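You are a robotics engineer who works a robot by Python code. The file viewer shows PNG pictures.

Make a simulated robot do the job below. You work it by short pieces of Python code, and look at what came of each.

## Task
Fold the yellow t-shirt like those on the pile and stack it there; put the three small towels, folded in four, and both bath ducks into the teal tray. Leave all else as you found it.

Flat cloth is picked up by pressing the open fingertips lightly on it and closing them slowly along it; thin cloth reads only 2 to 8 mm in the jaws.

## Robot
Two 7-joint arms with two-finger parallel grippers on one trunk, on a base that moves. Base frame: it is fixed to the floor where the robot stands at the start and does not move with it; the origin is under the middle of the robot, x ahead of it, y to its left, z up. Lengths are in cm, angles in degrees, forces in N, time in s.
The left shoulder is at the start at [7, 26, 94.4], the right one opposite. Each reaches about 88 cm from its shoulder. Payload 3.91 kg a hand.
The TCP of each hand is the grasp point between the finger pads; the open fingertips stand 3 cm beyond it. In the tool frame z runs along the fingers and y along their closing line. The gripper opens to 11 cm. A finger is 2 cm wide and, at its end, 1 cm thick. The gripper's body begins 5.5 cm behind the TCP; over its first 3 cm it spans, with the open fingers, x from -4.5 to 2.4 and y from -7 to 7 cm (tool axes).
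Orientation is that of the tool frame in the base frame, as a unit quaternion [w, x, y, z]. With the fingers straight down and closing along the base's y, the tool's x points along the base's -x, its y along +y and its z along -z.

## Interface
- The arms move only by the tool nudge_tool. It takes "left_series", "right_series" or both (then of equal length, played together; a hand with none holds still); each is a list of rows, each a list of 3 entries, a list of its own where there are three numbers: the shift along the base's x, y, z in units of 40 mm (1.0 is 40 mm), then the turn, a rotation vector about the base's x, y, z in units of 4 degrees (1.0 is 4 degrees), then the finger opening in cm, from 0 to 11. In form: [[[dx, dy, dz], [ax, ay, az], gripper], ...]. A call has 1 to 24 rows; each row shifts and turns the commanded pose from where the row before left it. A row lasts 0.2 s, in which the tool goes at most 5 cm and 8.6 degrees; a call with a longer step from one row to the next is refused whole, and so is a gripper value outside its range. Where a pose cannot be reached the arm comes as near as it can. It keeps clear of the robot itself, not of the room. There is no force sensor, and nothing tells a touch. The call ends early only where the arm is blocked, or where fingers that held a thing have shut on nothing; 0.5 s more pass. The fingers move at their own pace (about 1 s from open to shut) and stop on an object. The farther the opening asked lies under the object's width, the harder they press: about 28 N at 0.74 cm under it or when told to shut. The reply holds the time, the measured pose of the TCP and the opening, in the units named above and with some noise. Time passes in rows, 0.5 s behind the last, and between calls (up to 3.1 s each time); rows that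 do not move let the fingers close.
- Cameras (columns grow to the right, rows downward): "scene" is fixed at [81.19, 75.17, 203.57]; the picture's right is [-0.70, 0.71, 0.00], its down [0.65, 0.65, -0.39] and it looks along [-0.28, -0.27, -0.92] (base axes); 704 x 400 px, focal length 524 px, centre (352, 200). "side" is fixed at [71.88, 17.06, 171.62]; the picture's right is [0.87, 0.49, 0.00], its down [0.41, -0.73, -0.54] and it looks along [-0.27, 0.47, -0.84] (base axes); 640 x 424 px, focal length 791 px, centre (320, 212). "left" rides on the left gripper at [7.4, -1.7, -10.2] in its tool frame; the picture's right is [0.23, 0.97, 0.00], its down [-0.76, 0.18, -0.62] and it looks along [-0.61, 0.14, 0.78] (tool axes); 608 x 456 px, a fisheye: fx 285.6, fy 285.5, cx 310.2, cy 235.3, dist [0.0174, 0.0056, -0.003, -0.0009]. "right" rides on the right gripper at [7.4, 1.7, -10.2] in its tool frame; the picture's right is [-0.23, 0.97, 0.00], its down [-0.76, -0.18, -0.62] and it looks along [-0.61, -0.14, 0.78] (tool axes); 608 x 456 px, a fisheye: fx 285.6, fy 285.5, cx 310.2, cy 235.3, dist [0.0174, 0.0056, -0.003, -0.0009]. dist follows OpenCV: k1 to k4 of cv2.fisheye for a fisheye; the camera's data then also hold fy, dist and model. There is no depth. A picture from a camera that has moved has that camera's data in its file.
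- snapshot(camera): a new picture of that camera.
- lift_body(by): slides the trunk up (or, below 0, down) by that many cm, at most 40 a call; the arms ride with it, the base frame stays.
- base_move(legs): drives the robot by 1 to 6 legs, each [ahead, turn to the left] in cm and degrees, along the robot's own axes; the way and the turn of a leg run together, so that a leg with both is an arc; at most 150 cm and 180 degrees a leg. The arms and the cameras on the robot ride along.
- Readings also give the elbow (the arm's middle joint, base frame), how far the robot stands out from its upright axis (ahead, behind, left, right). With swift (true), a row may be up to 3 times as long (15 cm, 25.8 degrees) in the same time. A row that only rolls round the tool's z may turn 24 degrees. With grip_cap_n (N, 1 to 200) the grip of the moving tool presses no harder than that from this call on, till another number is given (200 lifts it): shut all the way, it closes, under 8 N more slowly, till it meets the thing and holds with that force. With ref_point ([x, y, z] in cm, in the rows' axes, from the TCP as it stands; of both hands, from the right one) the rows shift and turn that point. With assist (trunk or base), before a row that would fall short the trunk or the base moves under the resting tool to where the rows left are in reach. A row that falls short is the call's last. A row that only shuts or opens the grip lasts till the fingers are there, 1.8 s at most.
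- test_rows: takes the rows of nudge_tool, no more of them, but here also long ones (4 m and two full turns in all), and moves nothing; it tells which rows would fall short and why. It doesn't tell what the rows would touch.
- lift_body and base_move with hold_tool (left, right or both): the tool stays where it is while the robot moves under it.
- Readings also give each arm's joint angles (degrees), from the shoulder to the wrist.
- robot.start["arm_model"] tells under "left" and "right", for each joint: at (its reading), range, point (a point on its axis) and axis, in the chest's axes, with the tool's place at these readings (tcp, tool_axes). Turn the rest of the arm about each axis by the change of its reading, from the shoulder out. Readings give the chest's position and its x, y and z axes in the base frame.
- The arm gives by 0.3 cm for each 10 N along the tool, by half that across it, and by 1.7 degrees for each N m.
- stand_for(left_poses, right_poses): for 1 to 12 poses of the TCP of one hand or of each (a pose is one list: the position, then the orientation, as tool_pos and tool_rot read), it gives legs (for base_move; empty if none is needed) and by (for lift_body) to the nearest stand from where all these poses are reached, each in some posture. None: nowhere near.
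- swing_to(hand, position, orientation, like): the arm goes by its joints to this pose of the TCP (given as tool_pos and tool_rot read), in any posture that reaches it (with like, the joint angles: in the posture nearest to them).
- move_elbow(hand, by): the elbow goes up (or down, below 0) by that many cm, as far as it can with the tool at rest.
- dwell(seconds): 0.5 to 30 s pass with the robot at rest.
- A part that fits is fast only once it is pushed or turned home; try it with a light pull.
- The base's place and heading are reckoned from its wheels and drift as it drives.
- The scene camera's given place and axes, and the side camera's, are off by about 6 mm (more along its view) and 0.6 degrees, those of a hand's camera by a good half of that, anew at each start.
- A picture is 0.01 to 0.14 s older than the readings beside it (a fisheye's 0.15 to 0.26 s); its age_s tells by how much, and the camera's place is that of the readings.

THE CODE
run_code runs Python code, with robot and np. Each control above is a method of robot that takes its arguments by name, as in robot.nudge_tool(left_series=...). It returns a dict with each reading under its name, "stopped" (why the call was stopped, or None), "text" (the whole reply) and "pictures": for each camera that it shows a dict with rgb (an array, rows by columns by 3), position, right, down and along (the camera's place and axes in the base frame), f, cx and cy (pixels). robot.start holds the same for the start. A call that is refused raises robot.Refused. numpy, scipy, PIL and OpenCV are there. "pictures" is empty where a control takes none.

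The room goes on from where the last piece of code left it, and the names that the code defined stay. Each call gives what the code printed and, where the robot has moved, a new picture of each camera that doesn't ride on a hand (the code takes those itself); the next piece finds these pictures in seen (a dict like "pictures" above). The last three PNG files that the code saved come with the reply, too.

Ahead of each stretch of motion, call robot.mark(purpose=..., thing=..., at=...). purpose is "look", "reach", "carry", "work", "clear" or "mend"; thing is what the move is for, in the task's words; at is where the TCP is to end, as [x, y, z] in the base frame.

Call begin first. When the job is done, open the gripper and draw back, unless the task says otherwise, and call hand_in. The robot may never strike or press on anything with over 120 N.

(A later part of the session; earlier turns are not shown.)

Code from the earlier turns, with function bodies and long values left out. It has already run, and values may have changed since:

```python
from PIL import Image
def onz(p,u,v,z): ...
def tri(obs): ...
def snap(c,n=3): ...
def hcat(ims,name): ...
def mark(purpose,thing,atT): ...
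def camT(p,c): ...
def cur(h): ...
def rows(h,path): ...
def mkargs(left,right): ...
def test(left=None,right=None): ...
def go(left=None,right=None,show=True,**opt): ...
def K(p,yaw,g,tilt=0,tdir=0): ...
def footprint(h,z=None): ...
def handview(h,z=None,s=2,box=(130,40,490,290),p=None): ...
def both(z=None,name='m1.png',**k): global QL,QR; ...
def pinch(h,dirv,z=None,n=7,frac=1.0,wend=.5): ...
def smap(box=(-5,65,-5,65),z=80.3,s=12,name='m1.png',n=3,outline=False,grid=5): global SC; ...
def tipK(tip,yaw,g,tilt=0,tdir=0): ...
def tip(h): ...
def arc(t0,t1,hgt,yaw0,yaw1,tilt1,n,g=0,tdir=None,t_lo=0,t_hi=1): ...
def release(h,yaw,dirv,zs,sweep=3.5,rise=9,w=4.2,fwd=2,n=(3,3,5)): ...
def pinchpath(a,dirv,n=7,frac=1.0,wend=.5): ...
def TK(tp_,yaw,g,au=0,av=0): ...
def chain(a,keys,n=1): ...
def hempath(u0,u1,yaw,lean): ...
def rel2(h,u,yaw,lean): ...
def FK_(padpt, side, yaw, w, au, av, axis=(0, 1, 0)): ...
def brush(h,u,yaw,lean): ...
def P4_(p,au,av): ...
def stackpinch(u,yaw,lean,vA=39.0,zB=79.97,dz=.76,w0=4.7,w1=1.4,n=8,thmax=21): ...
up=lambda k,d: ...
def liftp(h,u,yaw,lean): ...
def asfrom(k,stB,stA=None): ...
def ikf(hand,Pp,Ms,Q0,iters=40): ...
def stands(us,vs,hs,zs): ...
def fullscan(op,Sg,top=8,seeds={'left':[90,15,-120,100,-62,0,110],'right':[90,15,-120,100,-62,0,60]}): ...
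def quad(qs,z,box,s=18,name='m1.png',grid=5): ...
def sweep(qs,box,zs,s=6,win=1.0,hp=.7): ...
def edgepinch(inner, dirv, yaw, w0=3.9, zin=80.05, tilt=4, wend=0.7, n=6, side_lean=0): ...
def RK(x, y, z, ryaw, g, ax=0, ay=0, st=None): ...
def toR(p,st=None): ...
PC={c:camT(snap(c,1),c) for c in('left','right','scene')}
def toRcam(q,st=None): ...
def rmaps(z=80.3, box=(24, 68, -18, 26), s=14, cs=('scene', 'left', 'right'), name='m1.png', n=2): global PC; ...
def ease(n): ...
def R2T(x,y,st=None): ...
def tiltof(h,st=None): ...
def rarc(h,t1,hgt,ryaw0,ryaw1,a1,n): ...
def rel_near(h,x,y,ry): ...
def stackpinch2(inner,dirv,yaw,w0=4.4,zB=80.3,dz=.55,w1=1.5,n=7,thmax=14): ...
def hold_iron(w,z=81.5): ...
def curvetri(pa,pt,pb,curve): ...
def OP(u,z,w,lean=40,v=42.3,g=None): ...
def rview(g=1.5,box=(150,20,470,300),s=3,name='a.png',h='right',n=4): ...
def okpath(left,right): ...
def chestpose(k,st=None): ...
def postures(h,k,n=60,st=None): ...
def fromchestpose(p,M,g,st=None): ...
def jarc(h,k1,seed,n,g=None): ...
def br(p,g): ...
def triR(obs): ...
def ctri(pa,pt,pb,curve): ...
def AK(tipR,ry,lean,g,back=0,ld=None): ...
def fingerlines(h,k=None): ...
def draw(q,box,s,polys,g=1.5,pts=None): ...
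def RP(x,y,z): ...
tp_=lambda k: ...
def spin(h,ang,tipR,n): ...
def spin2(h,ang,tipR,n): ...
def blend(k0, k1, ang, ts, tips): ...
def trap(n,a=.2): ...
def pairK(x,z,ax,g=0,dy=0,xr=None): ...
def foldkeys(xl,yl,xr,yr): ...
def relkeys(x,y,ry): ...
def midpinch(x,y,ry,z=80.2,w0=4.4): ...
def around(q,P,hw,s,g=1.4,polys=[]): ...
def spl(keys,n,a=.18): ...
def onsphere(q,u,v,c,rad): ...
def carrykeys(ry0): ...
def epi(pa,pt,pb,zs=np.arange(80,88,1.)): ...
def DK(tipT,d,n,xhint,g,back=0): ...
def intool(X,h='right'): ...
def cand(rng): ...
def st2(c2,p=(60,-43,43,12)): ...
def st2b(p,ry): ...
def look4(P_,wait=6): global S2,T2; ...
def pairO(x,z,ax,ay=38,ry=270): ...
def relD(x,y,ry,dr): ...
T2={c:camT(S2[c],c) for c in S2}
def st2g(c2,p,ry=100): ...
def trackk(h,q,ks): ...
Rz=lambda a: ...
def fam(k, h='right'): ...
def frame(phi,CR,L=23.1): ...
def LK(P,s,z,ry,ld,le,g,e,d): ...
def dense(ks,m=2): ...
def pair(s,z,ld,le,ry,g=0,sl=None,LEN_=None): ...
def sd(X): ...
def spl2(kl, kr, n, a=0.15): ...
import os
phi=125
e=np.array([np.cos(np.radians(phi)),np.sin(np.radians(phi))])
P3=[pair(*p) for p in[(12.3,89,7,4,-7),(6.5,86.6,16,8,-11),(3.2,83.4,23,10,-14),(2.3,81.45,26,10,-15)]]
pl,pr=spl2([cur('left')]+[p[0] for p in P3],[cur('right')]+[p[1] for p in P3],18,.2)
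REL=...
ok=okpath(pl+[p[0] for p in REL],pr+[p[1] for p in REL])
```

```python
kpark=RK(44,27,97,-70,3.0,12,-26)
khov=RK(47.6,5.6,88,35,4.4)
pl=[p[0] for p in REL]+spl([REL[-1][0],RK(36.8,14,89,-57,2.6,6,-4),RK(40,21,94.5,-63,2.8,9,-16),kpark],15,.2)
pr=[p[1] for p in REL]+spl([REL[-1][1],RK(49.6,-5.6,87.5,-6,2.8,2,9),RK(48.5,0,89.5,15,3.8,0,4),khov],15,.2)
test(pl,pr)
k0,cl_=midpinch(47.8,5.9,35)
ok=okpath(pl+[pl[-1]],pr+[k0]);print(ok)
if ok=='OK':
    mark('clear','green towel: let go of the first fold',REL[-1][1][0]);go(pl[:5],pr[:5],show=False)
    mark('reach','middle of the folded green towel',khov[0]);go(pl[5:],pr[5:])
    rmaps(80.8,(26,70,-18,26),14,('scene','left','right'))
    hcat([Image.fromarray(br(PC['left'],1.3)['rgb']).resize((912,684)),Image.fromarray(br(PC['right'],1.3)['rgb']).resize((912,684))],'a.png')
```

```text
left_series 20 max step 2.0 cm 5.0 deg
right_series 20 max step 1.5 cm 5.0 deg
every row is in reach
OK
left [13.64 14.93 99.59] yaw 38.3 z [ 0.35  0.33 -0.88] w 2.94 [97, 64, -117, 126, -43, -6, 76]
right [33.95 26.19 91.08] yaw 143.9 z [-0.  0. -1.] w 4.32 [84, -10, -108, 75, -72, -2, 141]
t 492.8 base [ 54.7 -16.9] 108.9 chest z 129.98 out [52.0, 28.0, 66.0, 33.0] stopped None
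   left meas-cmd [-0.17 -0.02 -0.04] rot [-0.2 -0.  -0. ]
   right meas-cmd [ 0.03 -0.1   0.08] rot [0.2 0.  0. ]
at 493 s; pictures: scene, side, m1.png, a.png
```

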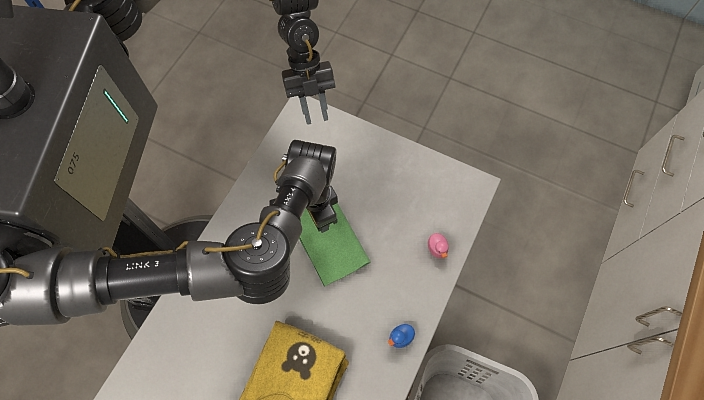

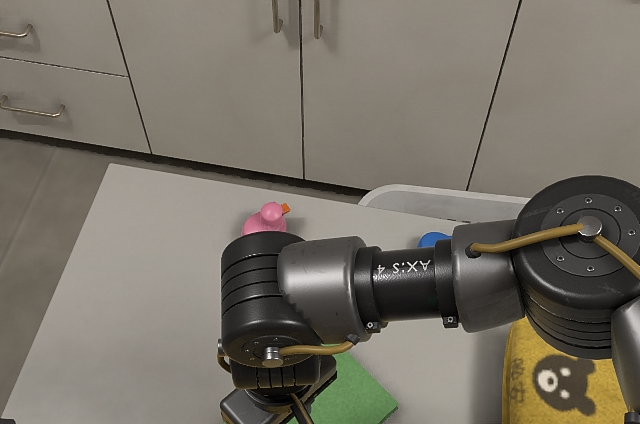

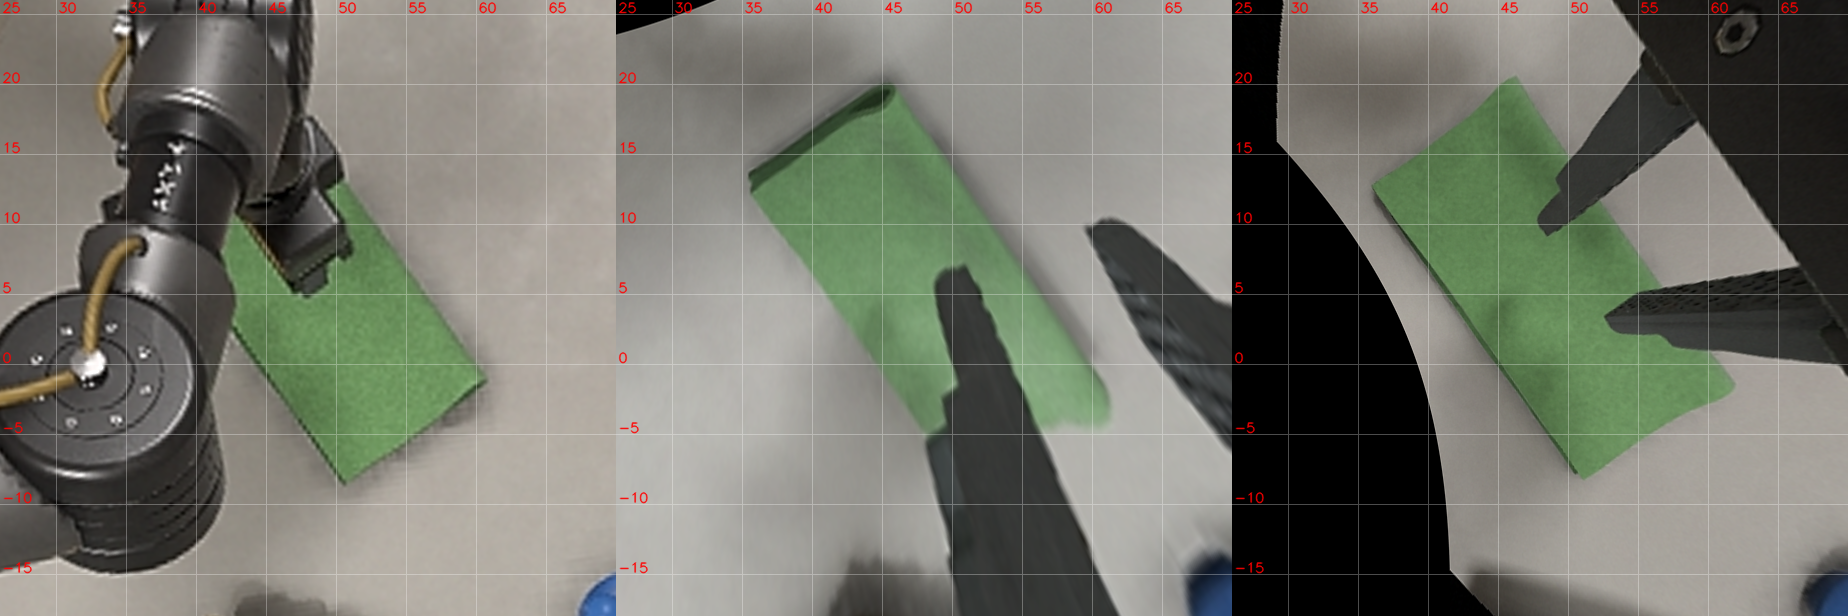

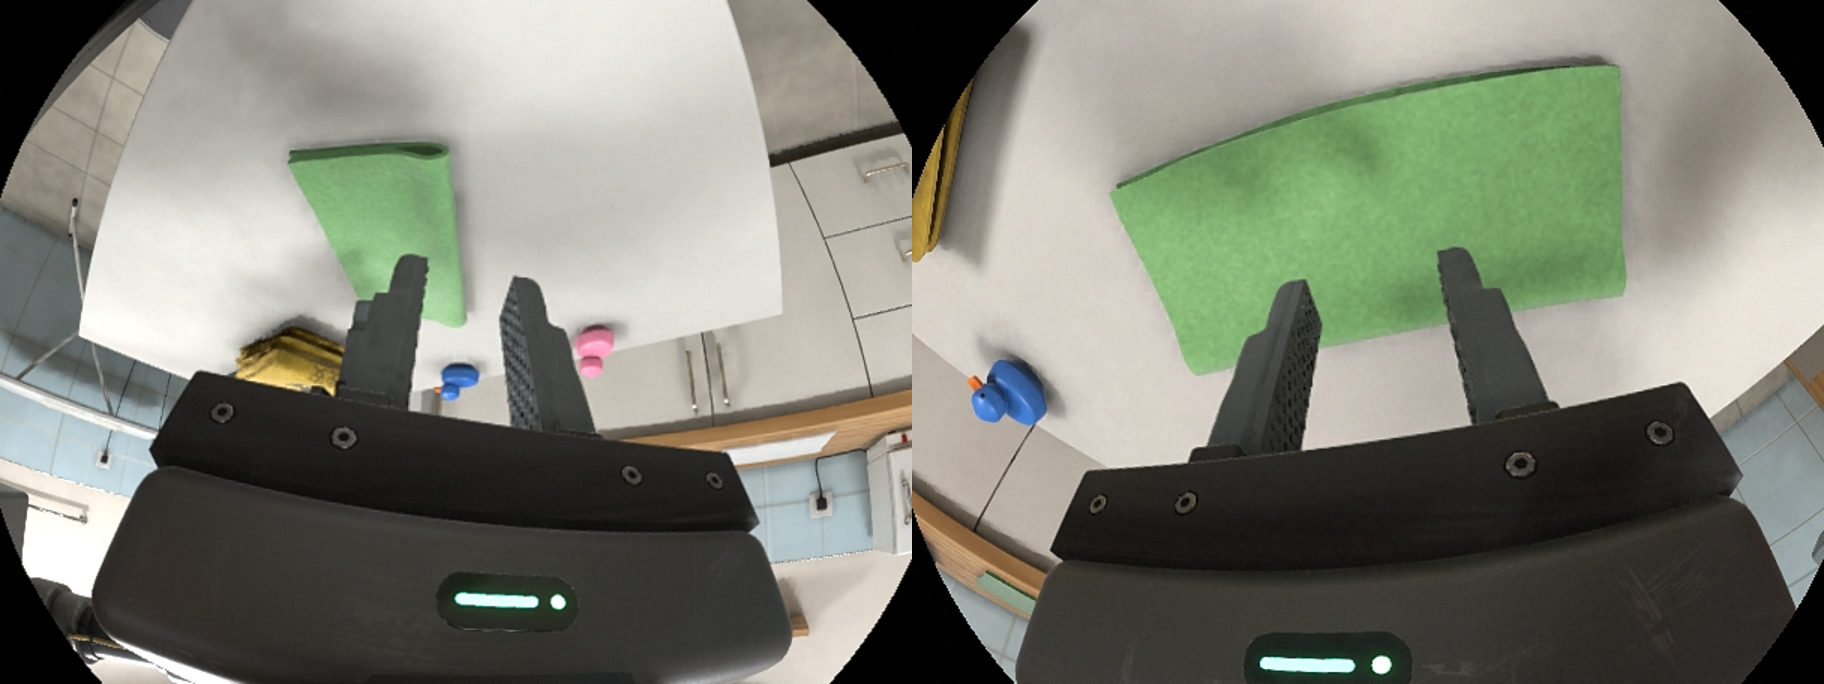

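```python
k0,cl_=midpinch(48.1,5.9,35.4)
carry=[RK(48.1,5.9,90,35.4,0),RK(48,-2,104,32,0,4,0),RK(51,-18,107,20,0,12,0),RK(50,-40,107.5,0,0,16,-4),TK((100.5,43,106.8),90,0,8,10),TK((106,42.6,103),90,0,14,4),TK((108,42.5,98.6),90,0,18,-3)]
lay=[TK(p,90,0,a,-3) for p,a in[((108.8,42.6,96.9),18),((108,42.6,95.1),20),((105.3,42.7,94),22),((100.3,43,93.1),22),((96.5,43.2,91),20),((93.8,43.3,88.2),17),((92.9,43.3,86.3),14)]]
test(None,[k0]+carry+lay)
pr=spl([cur('right'),RK(48.1,5.9,84,35.4,4.4),k0],8,.3)+cl_
ok=okpath(None,pr);print(ok)
if ok=='OK':
    mark('reach','middle of the folded green towel',k0[0]);go(None,pr)
    rview(1.3,(100,20,520,300),3)
```

```text
right_series 15 max step 23.7 cm 20.9 deg
every row is in reach
OK
left [13.67 14.87 99.61] yaw 38.3 z [ 0.35  0.33 -0.88] w 2.94 [97, 64, -117, 126, -43, -6, 77]
right [33.42 26.59 83.68] yaw 144.4 z [-0. -0. -1.] w 0.86 [76, -14, -114, 63, -66, -3, 133]
t 496.7 base [ 54.7 -16.9] 108.9 chest z 129.93 out [53.0, 28.0, 66.0, 33.0] stopped None
   right meas-cmd [-0.05 -0.08  0.48] rot [-0.2  0.1  0.1]
at 497 s; pictures: scene, side, a.png
```

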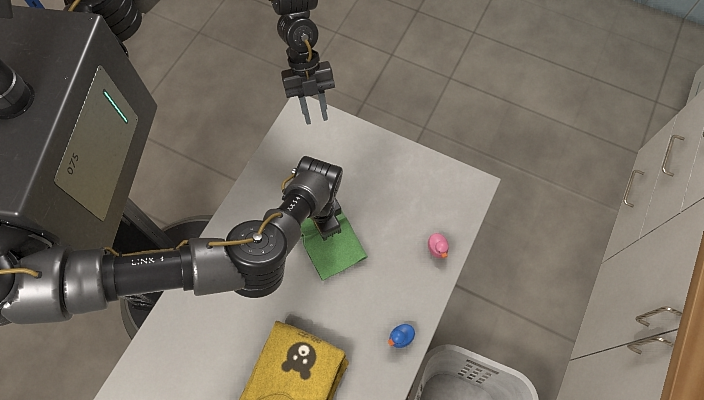

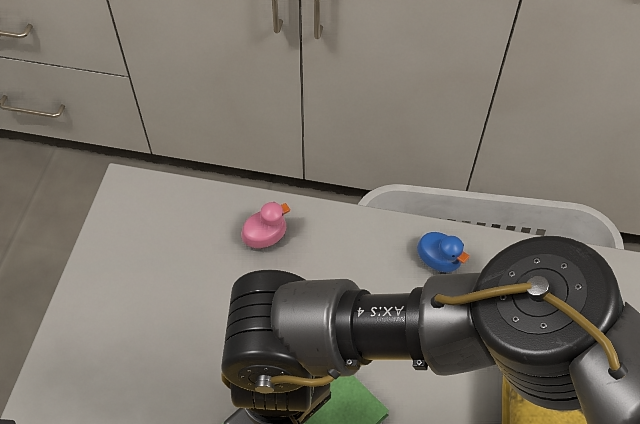

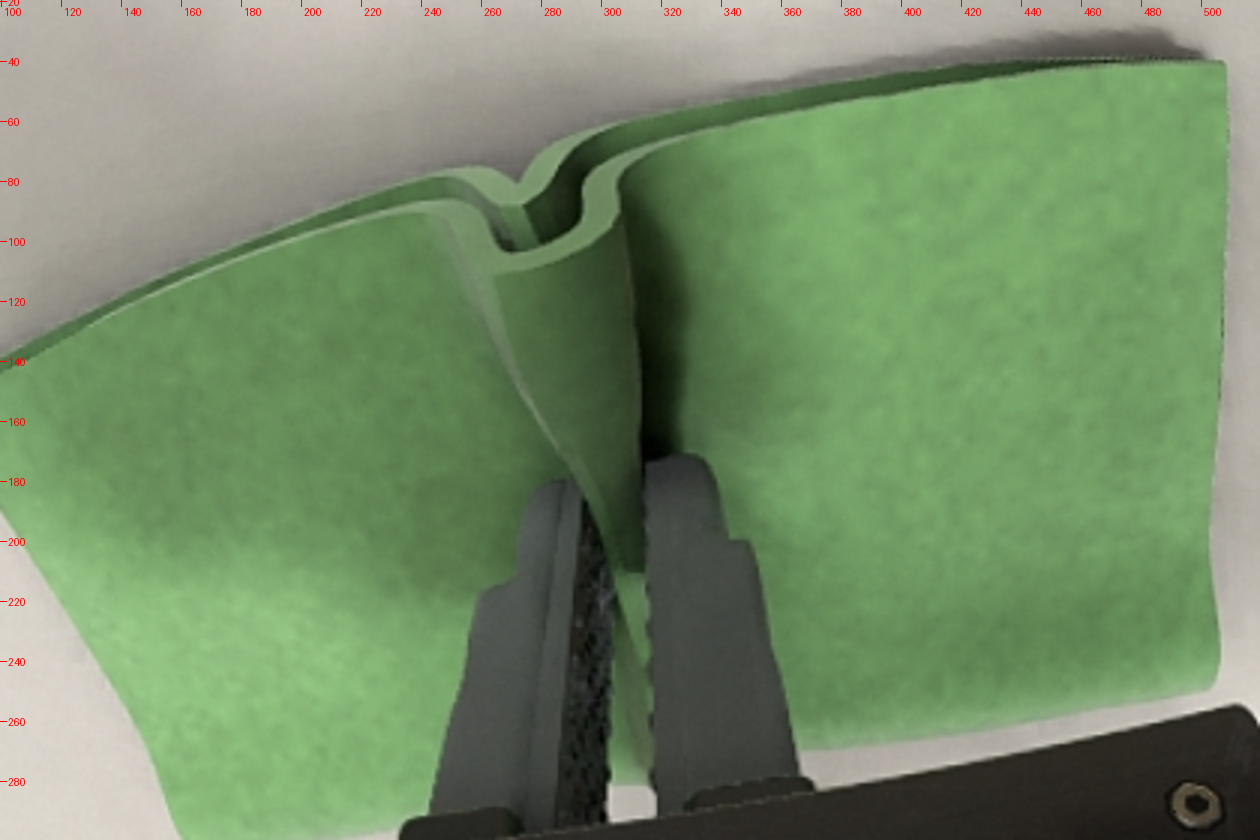

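```python
kk=RK(49.5,-5,105.5,30,0,5,0)
pr=spl([cur('right'),RK(48.1,5.9,87,35.4,0),RK(48.2,5,96,35,0),RK(48.6,1,103,33,0,2,0),kk],20,.2)
ok=okpath(None,pr);print(ok)
if ok=='OK':
    mark('carry','green towel',kk[0]);go(None,pr)
    look4(RP(49.5,-5,99),12)
```

```text
OK
left [13.64 14.91 99.65] yaw 38.3 z [ 0.35  0.33 -0.88] w 2.94 [97, 64, -116, 126, -43, -6, 77]
right [ 43.42  31.18 108.57] yaw 138.9 z [-0.03  0.08 -1.  ] w 0.82 [111, 6, -110, 104, -69, 11, 157]
t 501.2 base [ 54.7 -16.9] 108.9 chest z 129.98 out [53.0, 28.0, 66.0, 34.0] stopped None
   right meas-cmd [ 0.01 -0.1   0.08] rot [-0.   0.2 -0.1]
at 503 s; pictures: scene, side, a.png, b.png
```

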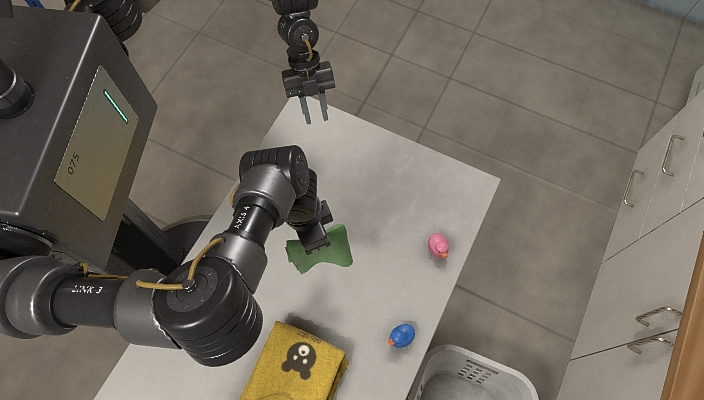

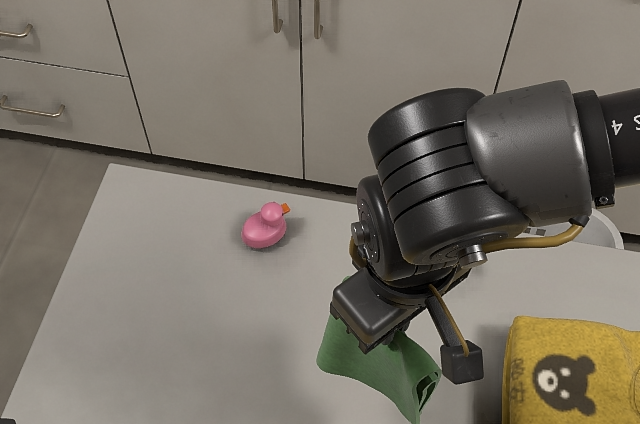

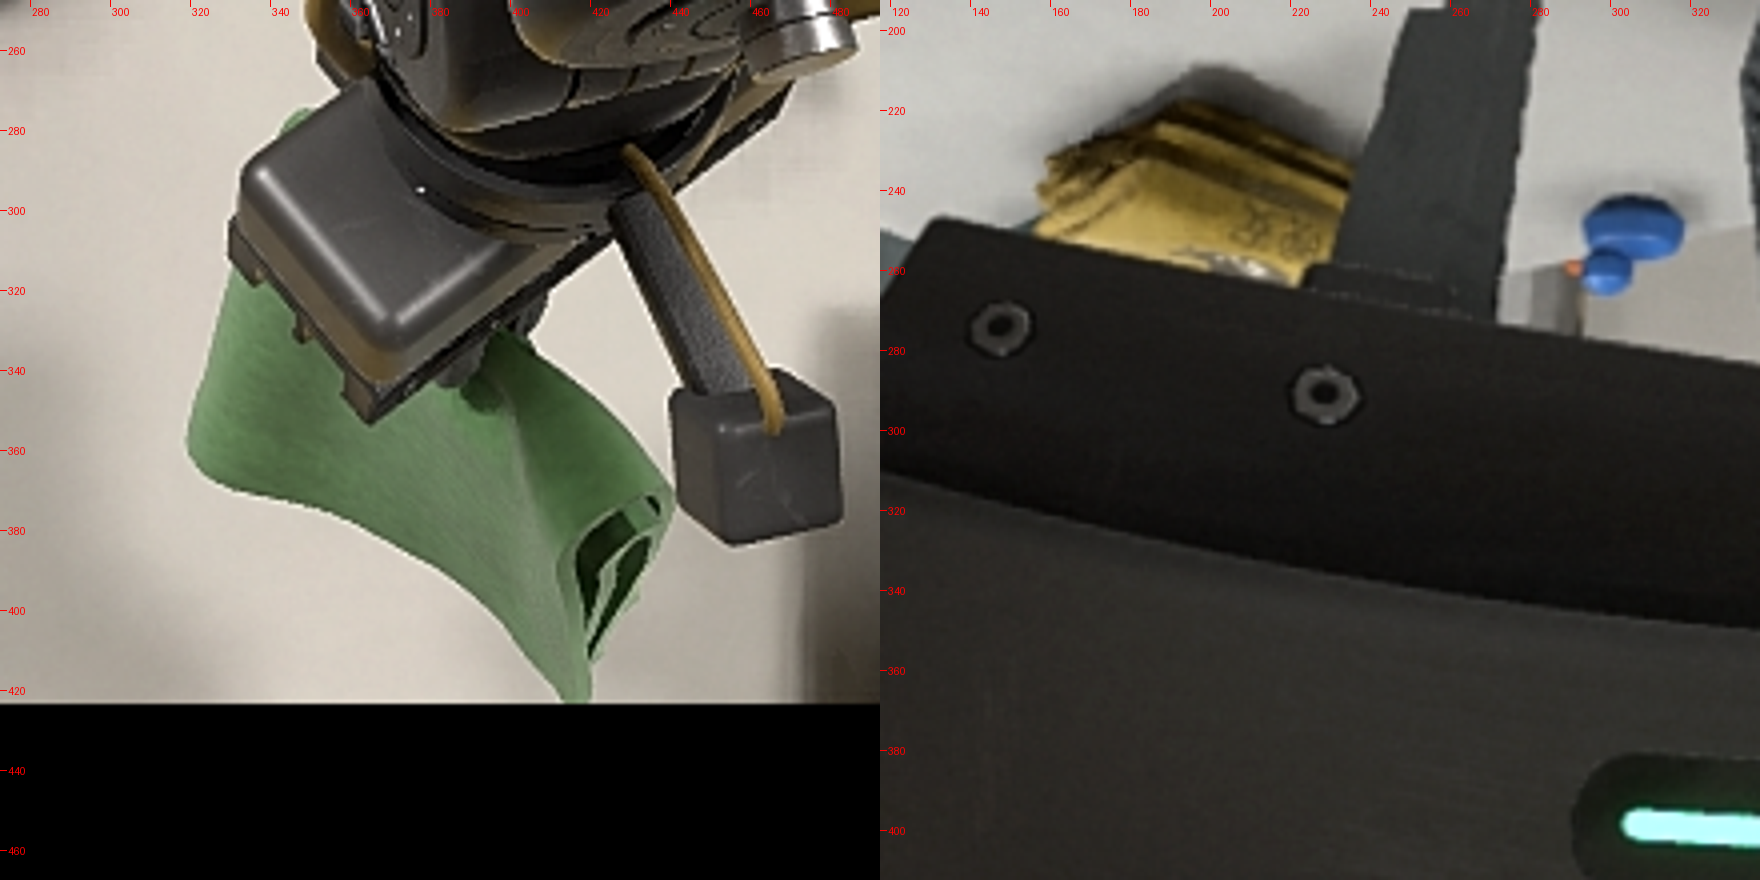

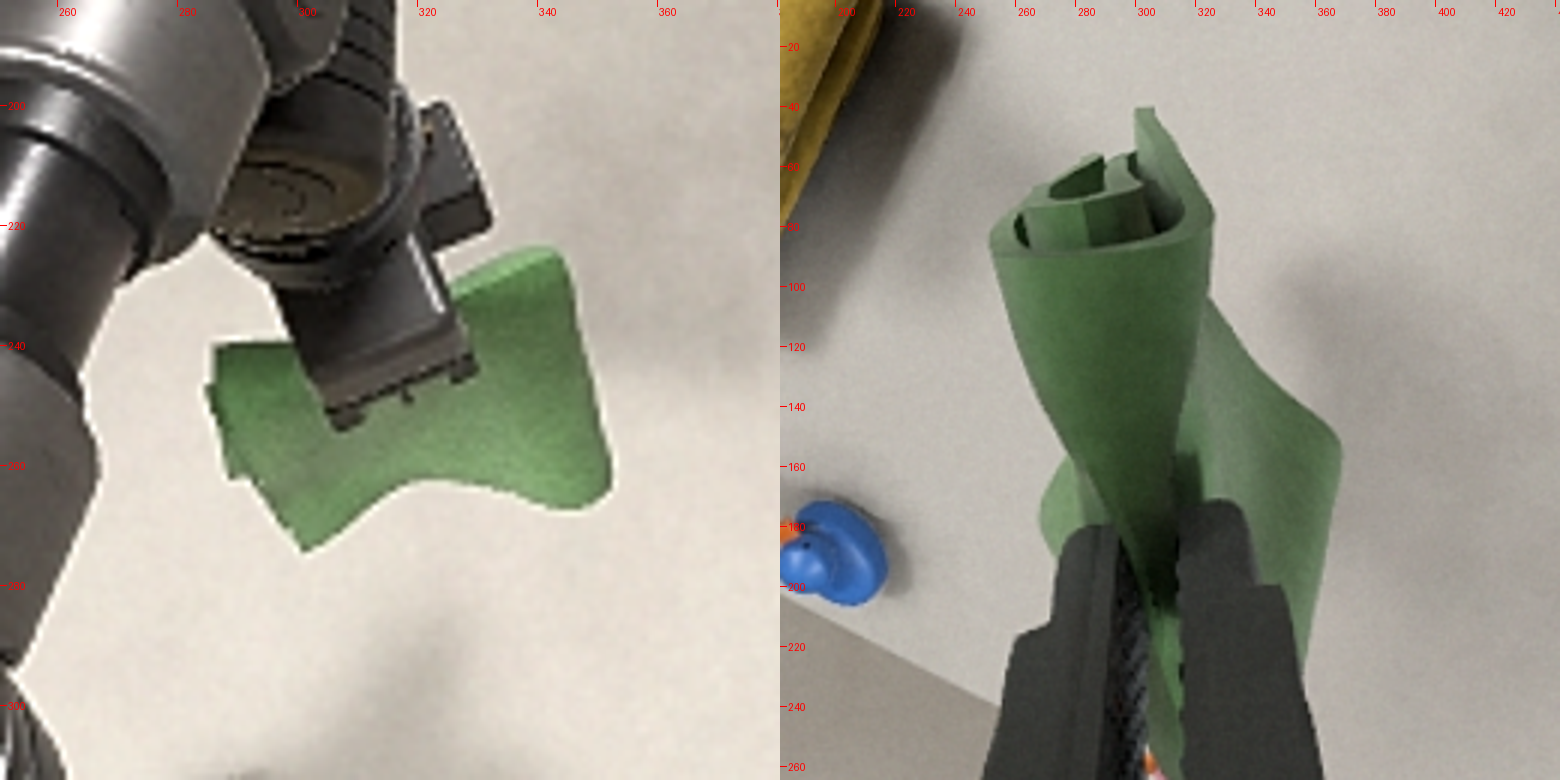

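```python
for nm,ob in[('A fold',[(T2['side'],320,361),(T2['scene'],342,225),(T2['right'],367,153)]),('B fold',[(T2['scene'],351,264),(T2['right'],269,175)]),('A open',[(T2['scene'],286,240),(T2['right'],303,41)]),('B open',[(T2['scene'],301,274),(T2['side'],432,398)])]:
    X,er=tri(ob);print(nm,intool(X),(X-tip('right')).round(1),er)
print(PC.keys())
Image.fromarray(br(T2['right'],1.3)['rgb']).resize((1216,912)).save('a.png')
```

```text
A fold [-5.27  4.63 16.07] [ -7.4   1.  -12.7] [0.87, 1.48, 0.72]
B fold [-4.53 -4.65 14.61] [ -0.7   7.3 -10.9] [0.55, 0.55]
A open [6.04 1.4  2.05] [ 3.6 -5.2  0.5] [0.78, 0.78]
B open [ 5.77 -2.25 13.88] [  5.5  -1.3 -11.1] [0.02, 0.02]
dict_keys(['scene', 'left', 'right'])
at 503 s; pictures: a.png
```

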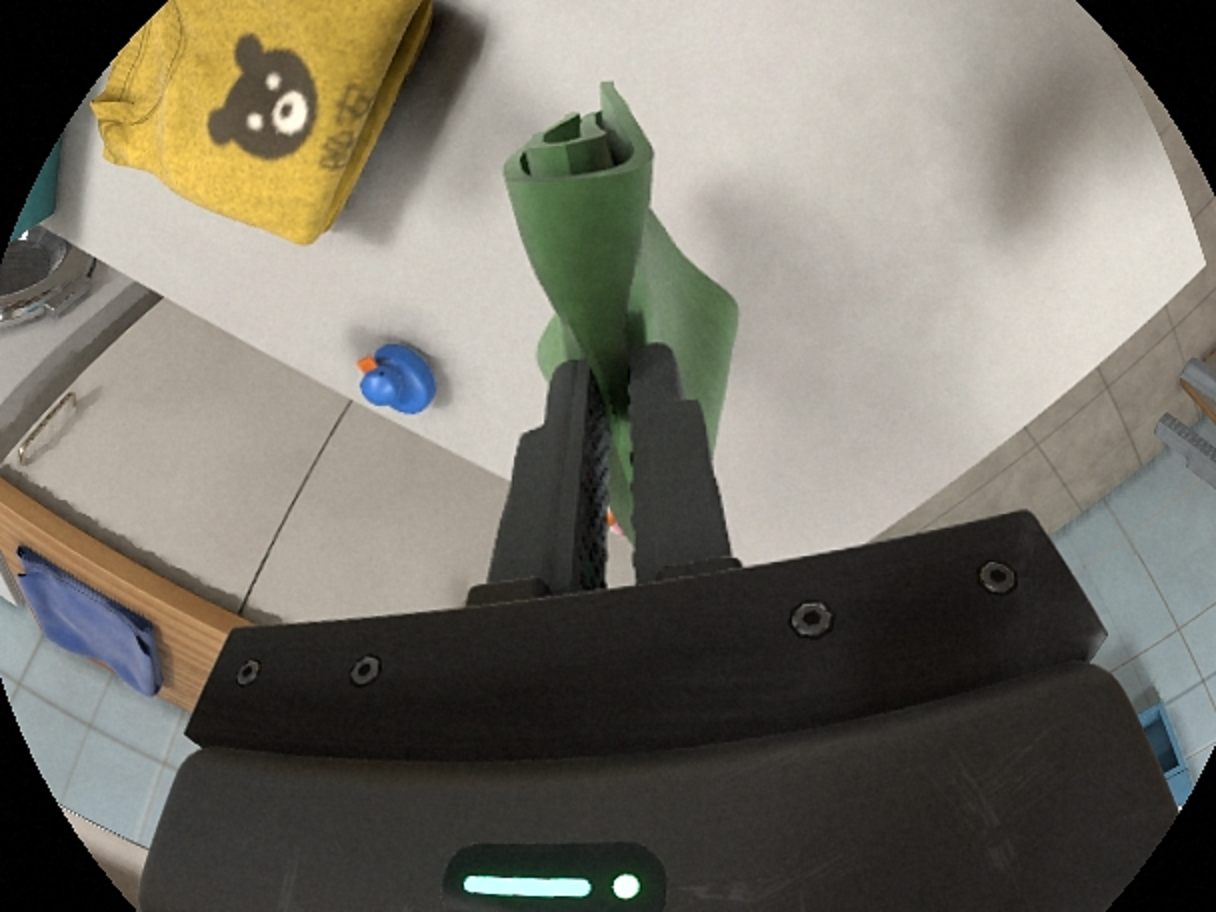

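```python
ka=TK((103.5,42.8,105.2),90,0,11,6)
pr=spl([cur('right'),RK(51,-18,107,20,0,12,0),RK(50,-40,107.5,2,0,16,-4),TK((97,42.8,106.8),94,0,8,10),ka],24,.25)
test(None,pr)
ok=okpath(None,pr)
if ok=='OK':
    mark('carry','green towel',ka[0]);go(None,pr)
    for i in range(10): snap('side',1)
    q=camT(snap('right',3),'right')
    rim=np.array([[88.6,34.8,89.1],[111.9,34.8,89.1],[111.9,58,89.1],[88.6,58,89.1],[88.6,34.8,89.1]])
    dn=lambda Q:np.vstack([np.linspace(a,b,12) for a,b in zip(Q[:-1],Q[1:])])
    draw(q,(120,0,520,300),4,[dn(rim),dn(np.array([[91,35,85],[105.5,35,85],[105.5,49.5,83],[91,49.5,83],[91,35,85]]))],1.3).save('a.png')
```

```text
right_series 24 max step 3.3 cm 3.1 deg
every row is in reach
left [13.67 14.95 99.65] yaw 38.3 z [ 0.35  0.33 -0.88] w 2.94 [97, 64, -116, 126, -43, -6, 77]
right [103.02  42.4  108.16] yaw 90.6 z [ 0.18  0.11 -0.98] w 0.76 [139, 75, -145, 96, -84, -2, 124]
t 508.6 base [ 54.7 -16.9] 108.9 chest z 129.89 out [48.0, 28.0, 66.0, 70.0] stopped None
   right meas-cmd [ 0.1  -0.09  0.03] rot [0.1 0.4 0.1]
at 509 s; pictures: scene, side, a.png
```

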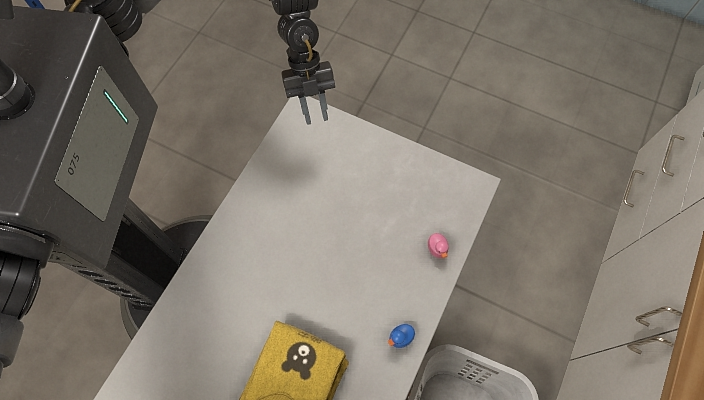

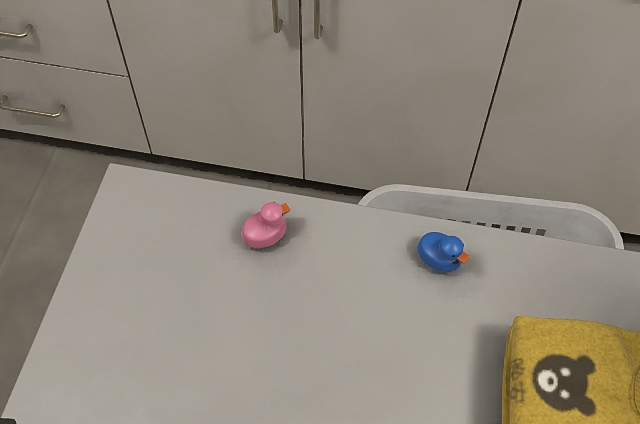

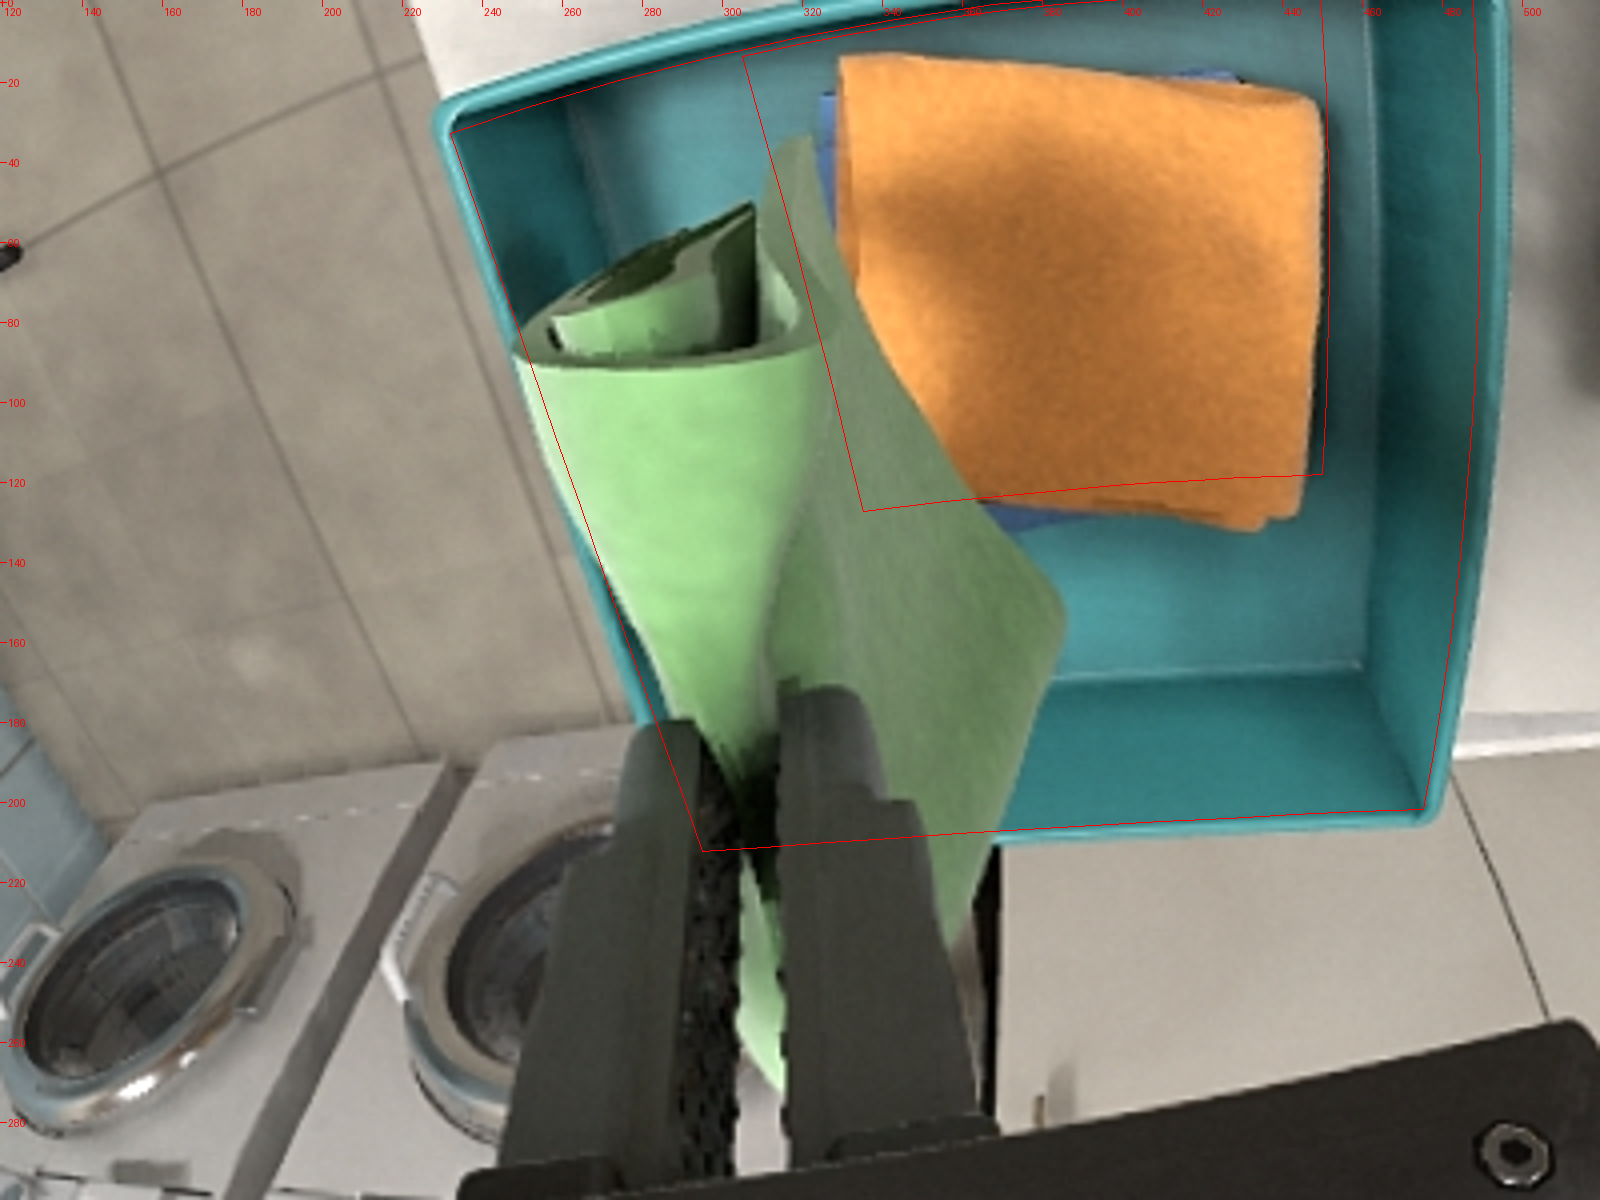

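```python
for z in(83,84,85):
    print(z,[onz(q,*p,z)[:2].round(1).tolist() for p in[(329,14),(449,27),(444,128),(362,124),(334,70),(324,23),(375,132)]])
for p,rad in[((385,153),13.9),((319,34),13.3),((305,51),13.3)]:
    X=onsphere(q,*p,tip('right'),rad);print(X.round(1),(X-tip('right')).round(1))
```

```text
83 [[103.4, 35.6], [90.8, 38.4], [91.8, 50.8], [102.1, 49.5], [104.2, 42.1], [104.1, 36.5], [100.6, 50.8]]
84 [[103.3, 35.6], [91.1, 38.2], [92.0, 50.3], [102.0, 49.0], [104.1, 41.9], [104.0, 36.5], [100.6, 50.3]]
85 [[103.2, 35.6], [91.4, 38.1], [92.3, 49.9], [102.0, 48.6], [103.9, 41.7], [103.9, 36.4], [100.6, 49.8]]
[99.6 48.2 93. ] [ -3.9   5.4 -12.2]
[103.3  36.7  93.4] [ -0.2  -6.1 -11.8]
[104.8  37.9  92.9] [  1.3  -4.9 -12.3]
at 509 s; pictures: none, as the robot has not moved
```

```python
keys=[cur('right'),TK((105.8,43,101.2),90,0,14,3),TK((107.8,43.2,97.8),90,0,18,-2)]+[TK(p,90,0,a,-3) for p,a in[((108.5,43.3,95.7),19),((107.4,43.3,94.5),20),((104.8,43.3,93.8),22),((100.2,43.3,92.8),22),((96.5,43.3,90.7),20),((93.8,43.3,88.1),17),((92.9,43.3,86.4),14)]]
pr=spl(keys,24,.14)
test(None,pr)
if okpath(None,pr)=='OK':
    mark('carry','green towel onto the stack in the tray',pr[-1][0]);go(None,pr)
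    q=rview(1.3,(40,0,520,340),3)
```

```text
right_series 24 max step 1.4 cm 2.3 deg
every row is in reach
left [13.68 14.94 99.66] yaw 38.3 z [ 0.35  0.33 -0.88] w 2.94 [97, 64, -116, 127, -43, -6, 77]
right [92.27 43.43 89.42] yaw 89.6 z [ 0.24 -0.05 -0.97] w 0.76 [90, 57, -124, 85, -69, -4, 138]
t 514.3 base [ 54.7 -16.9] 108.9 chest z 129.83 out [54.0, 28.0, 66.0, 64.0] stopped None
   right meas-cmd [ 0.09 -0.03  0.11] rot [ 0.1  0.3 -0.1]
at 514 s; pictures: scene, side, a.png
```

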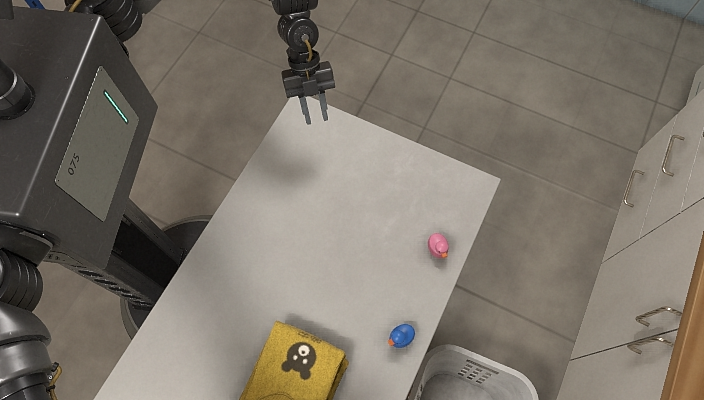

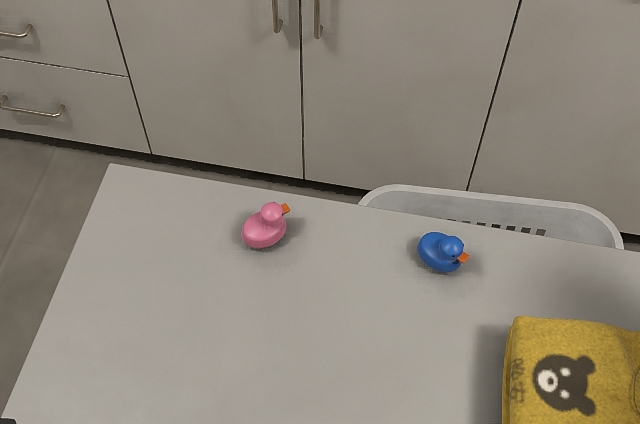

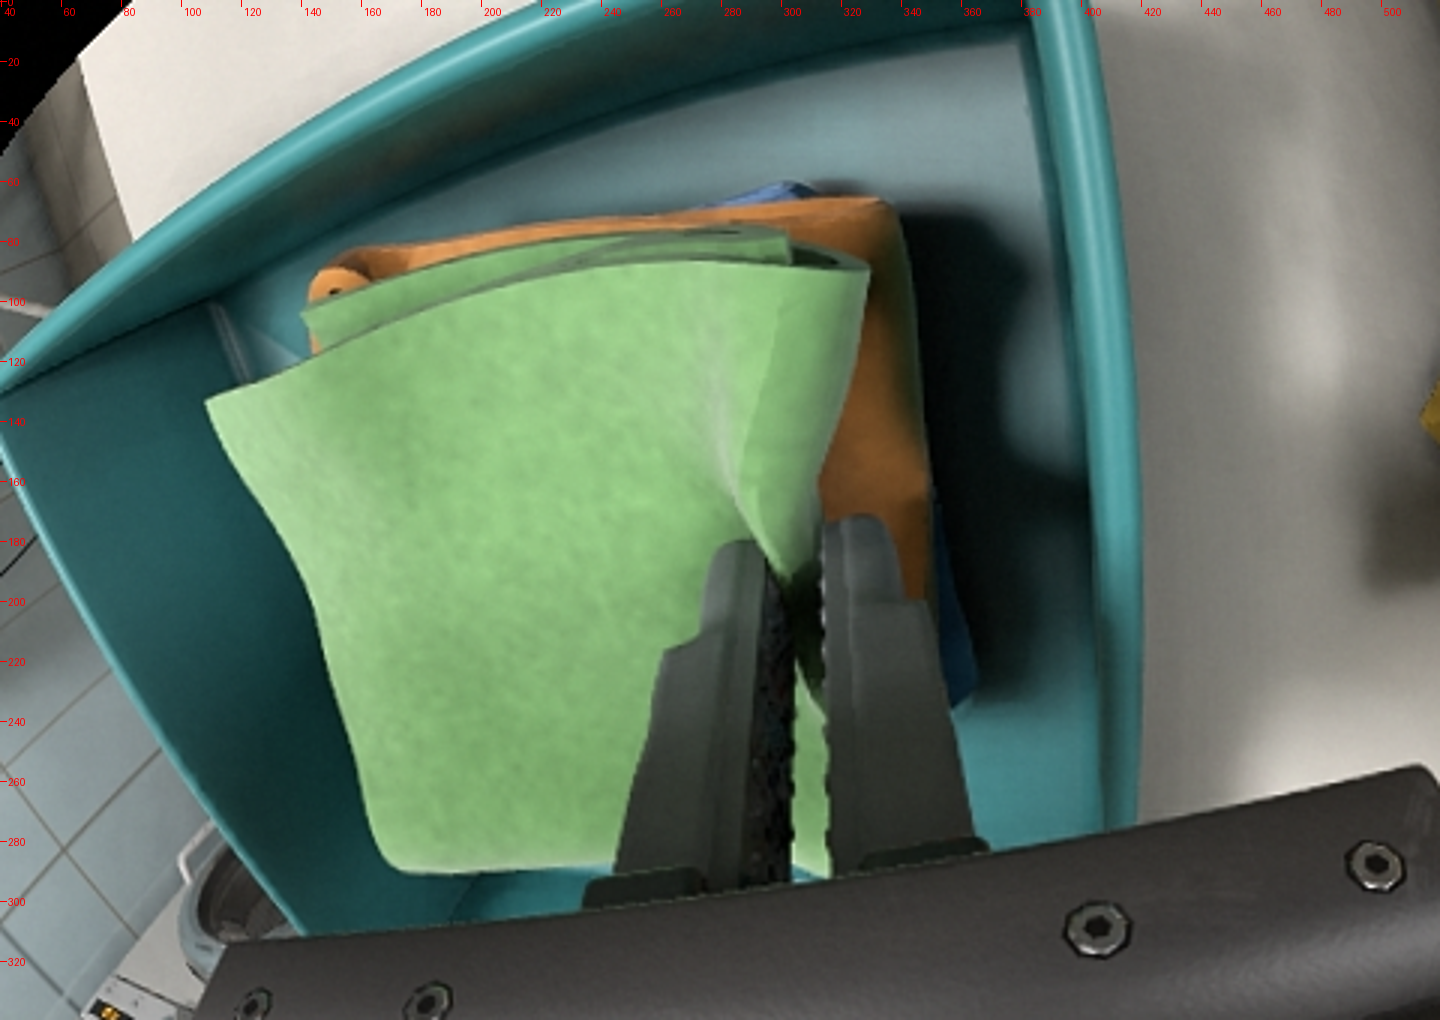

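```python
q=rview(1.5,(95,60,235,160),11,n=8)
for z in(84,85,86,87):
    print(z,[onz(q,*p,z)[:2].round(1).tolist() for p in[(152,90),(143,98),(140,104),(108,133),(172,290),(328,90),(337,68)]])
```

```text
84 [[102.7, 36.0], [103.7, 36.2], [104.2, 36.5], [109.1, 37.4], [112.7, 55.2], [91.6, 39.0], [90.9, 38.0]]
85 [[101.7, 36.1], [102.7, 36.3], [103.1, 36.6], [107.7, 37.4], [111.0, 54.0], [91.4, 38.9], [90.8, 37.9]]
86 [[100.7, 36.2], [101.6, 36.4], [102.1, 36.6], [106.3, 37.4], [109.3, 52.7], [91.2, 38.8], [90.6, 37.9]]
87 [[99.7, 36.3], [100.6, 36.4], [101.0, 36.7], [104.8, 37.4], [107.7, 51.5], [90.9, 38.6], [90.4, 37.8]]
at 514 s; pictures: a.png
```

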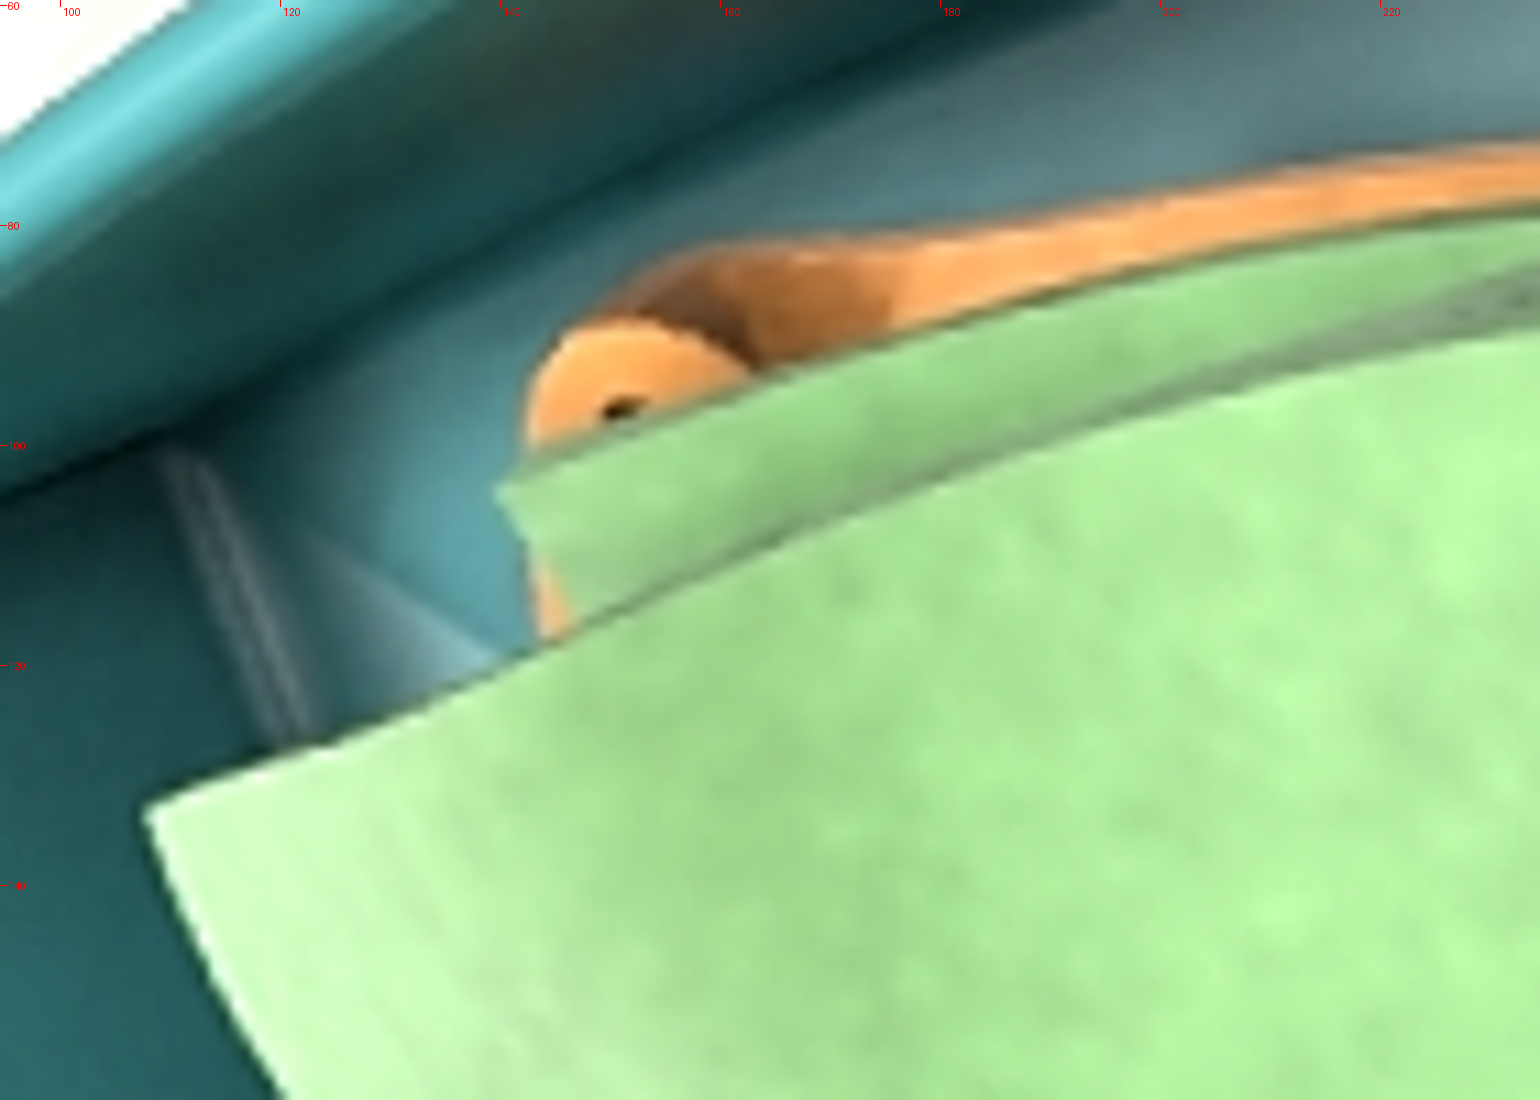

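```python
for p in[(108,133),(172,290),(140,104),(143,200)]:
    print(p,[onsphere(q,*p,tip('right'),rad).round(1).tolist() for rad in(11.5,12.5,13.5)])
print(q['position'])
q=rview(1.6,(60,30,400,320),4,n=8)
ql=camT(snap('left',6),'left');around(ql,np.array([100,43,87]),40,12,1.5).save('b.png')
```

```text
(108, 133) [[102.5, 37.3, 88.7], [103.8, 37.4, 87.7], [105.0, 37.4, 86.9]]
(172, 290) [[102.8, 47.9, 89.9], [103.8, 48.6, 89.3], [104.7, 49.3, 88.8]]
(140, 104) [[102.2, 36.6, 85.8], [103.3, 36.6, 84.8], [104.3, 36.5, 83.9]]
(143, 200) [[104.3, 42.4, 87.1], [105.4, 42.8, 86.4], [106.4, 43.1, 85.7]]
[88.35815505 37.15024971 98.58187833]
at 514 s; pictures: a.png, b.png
```

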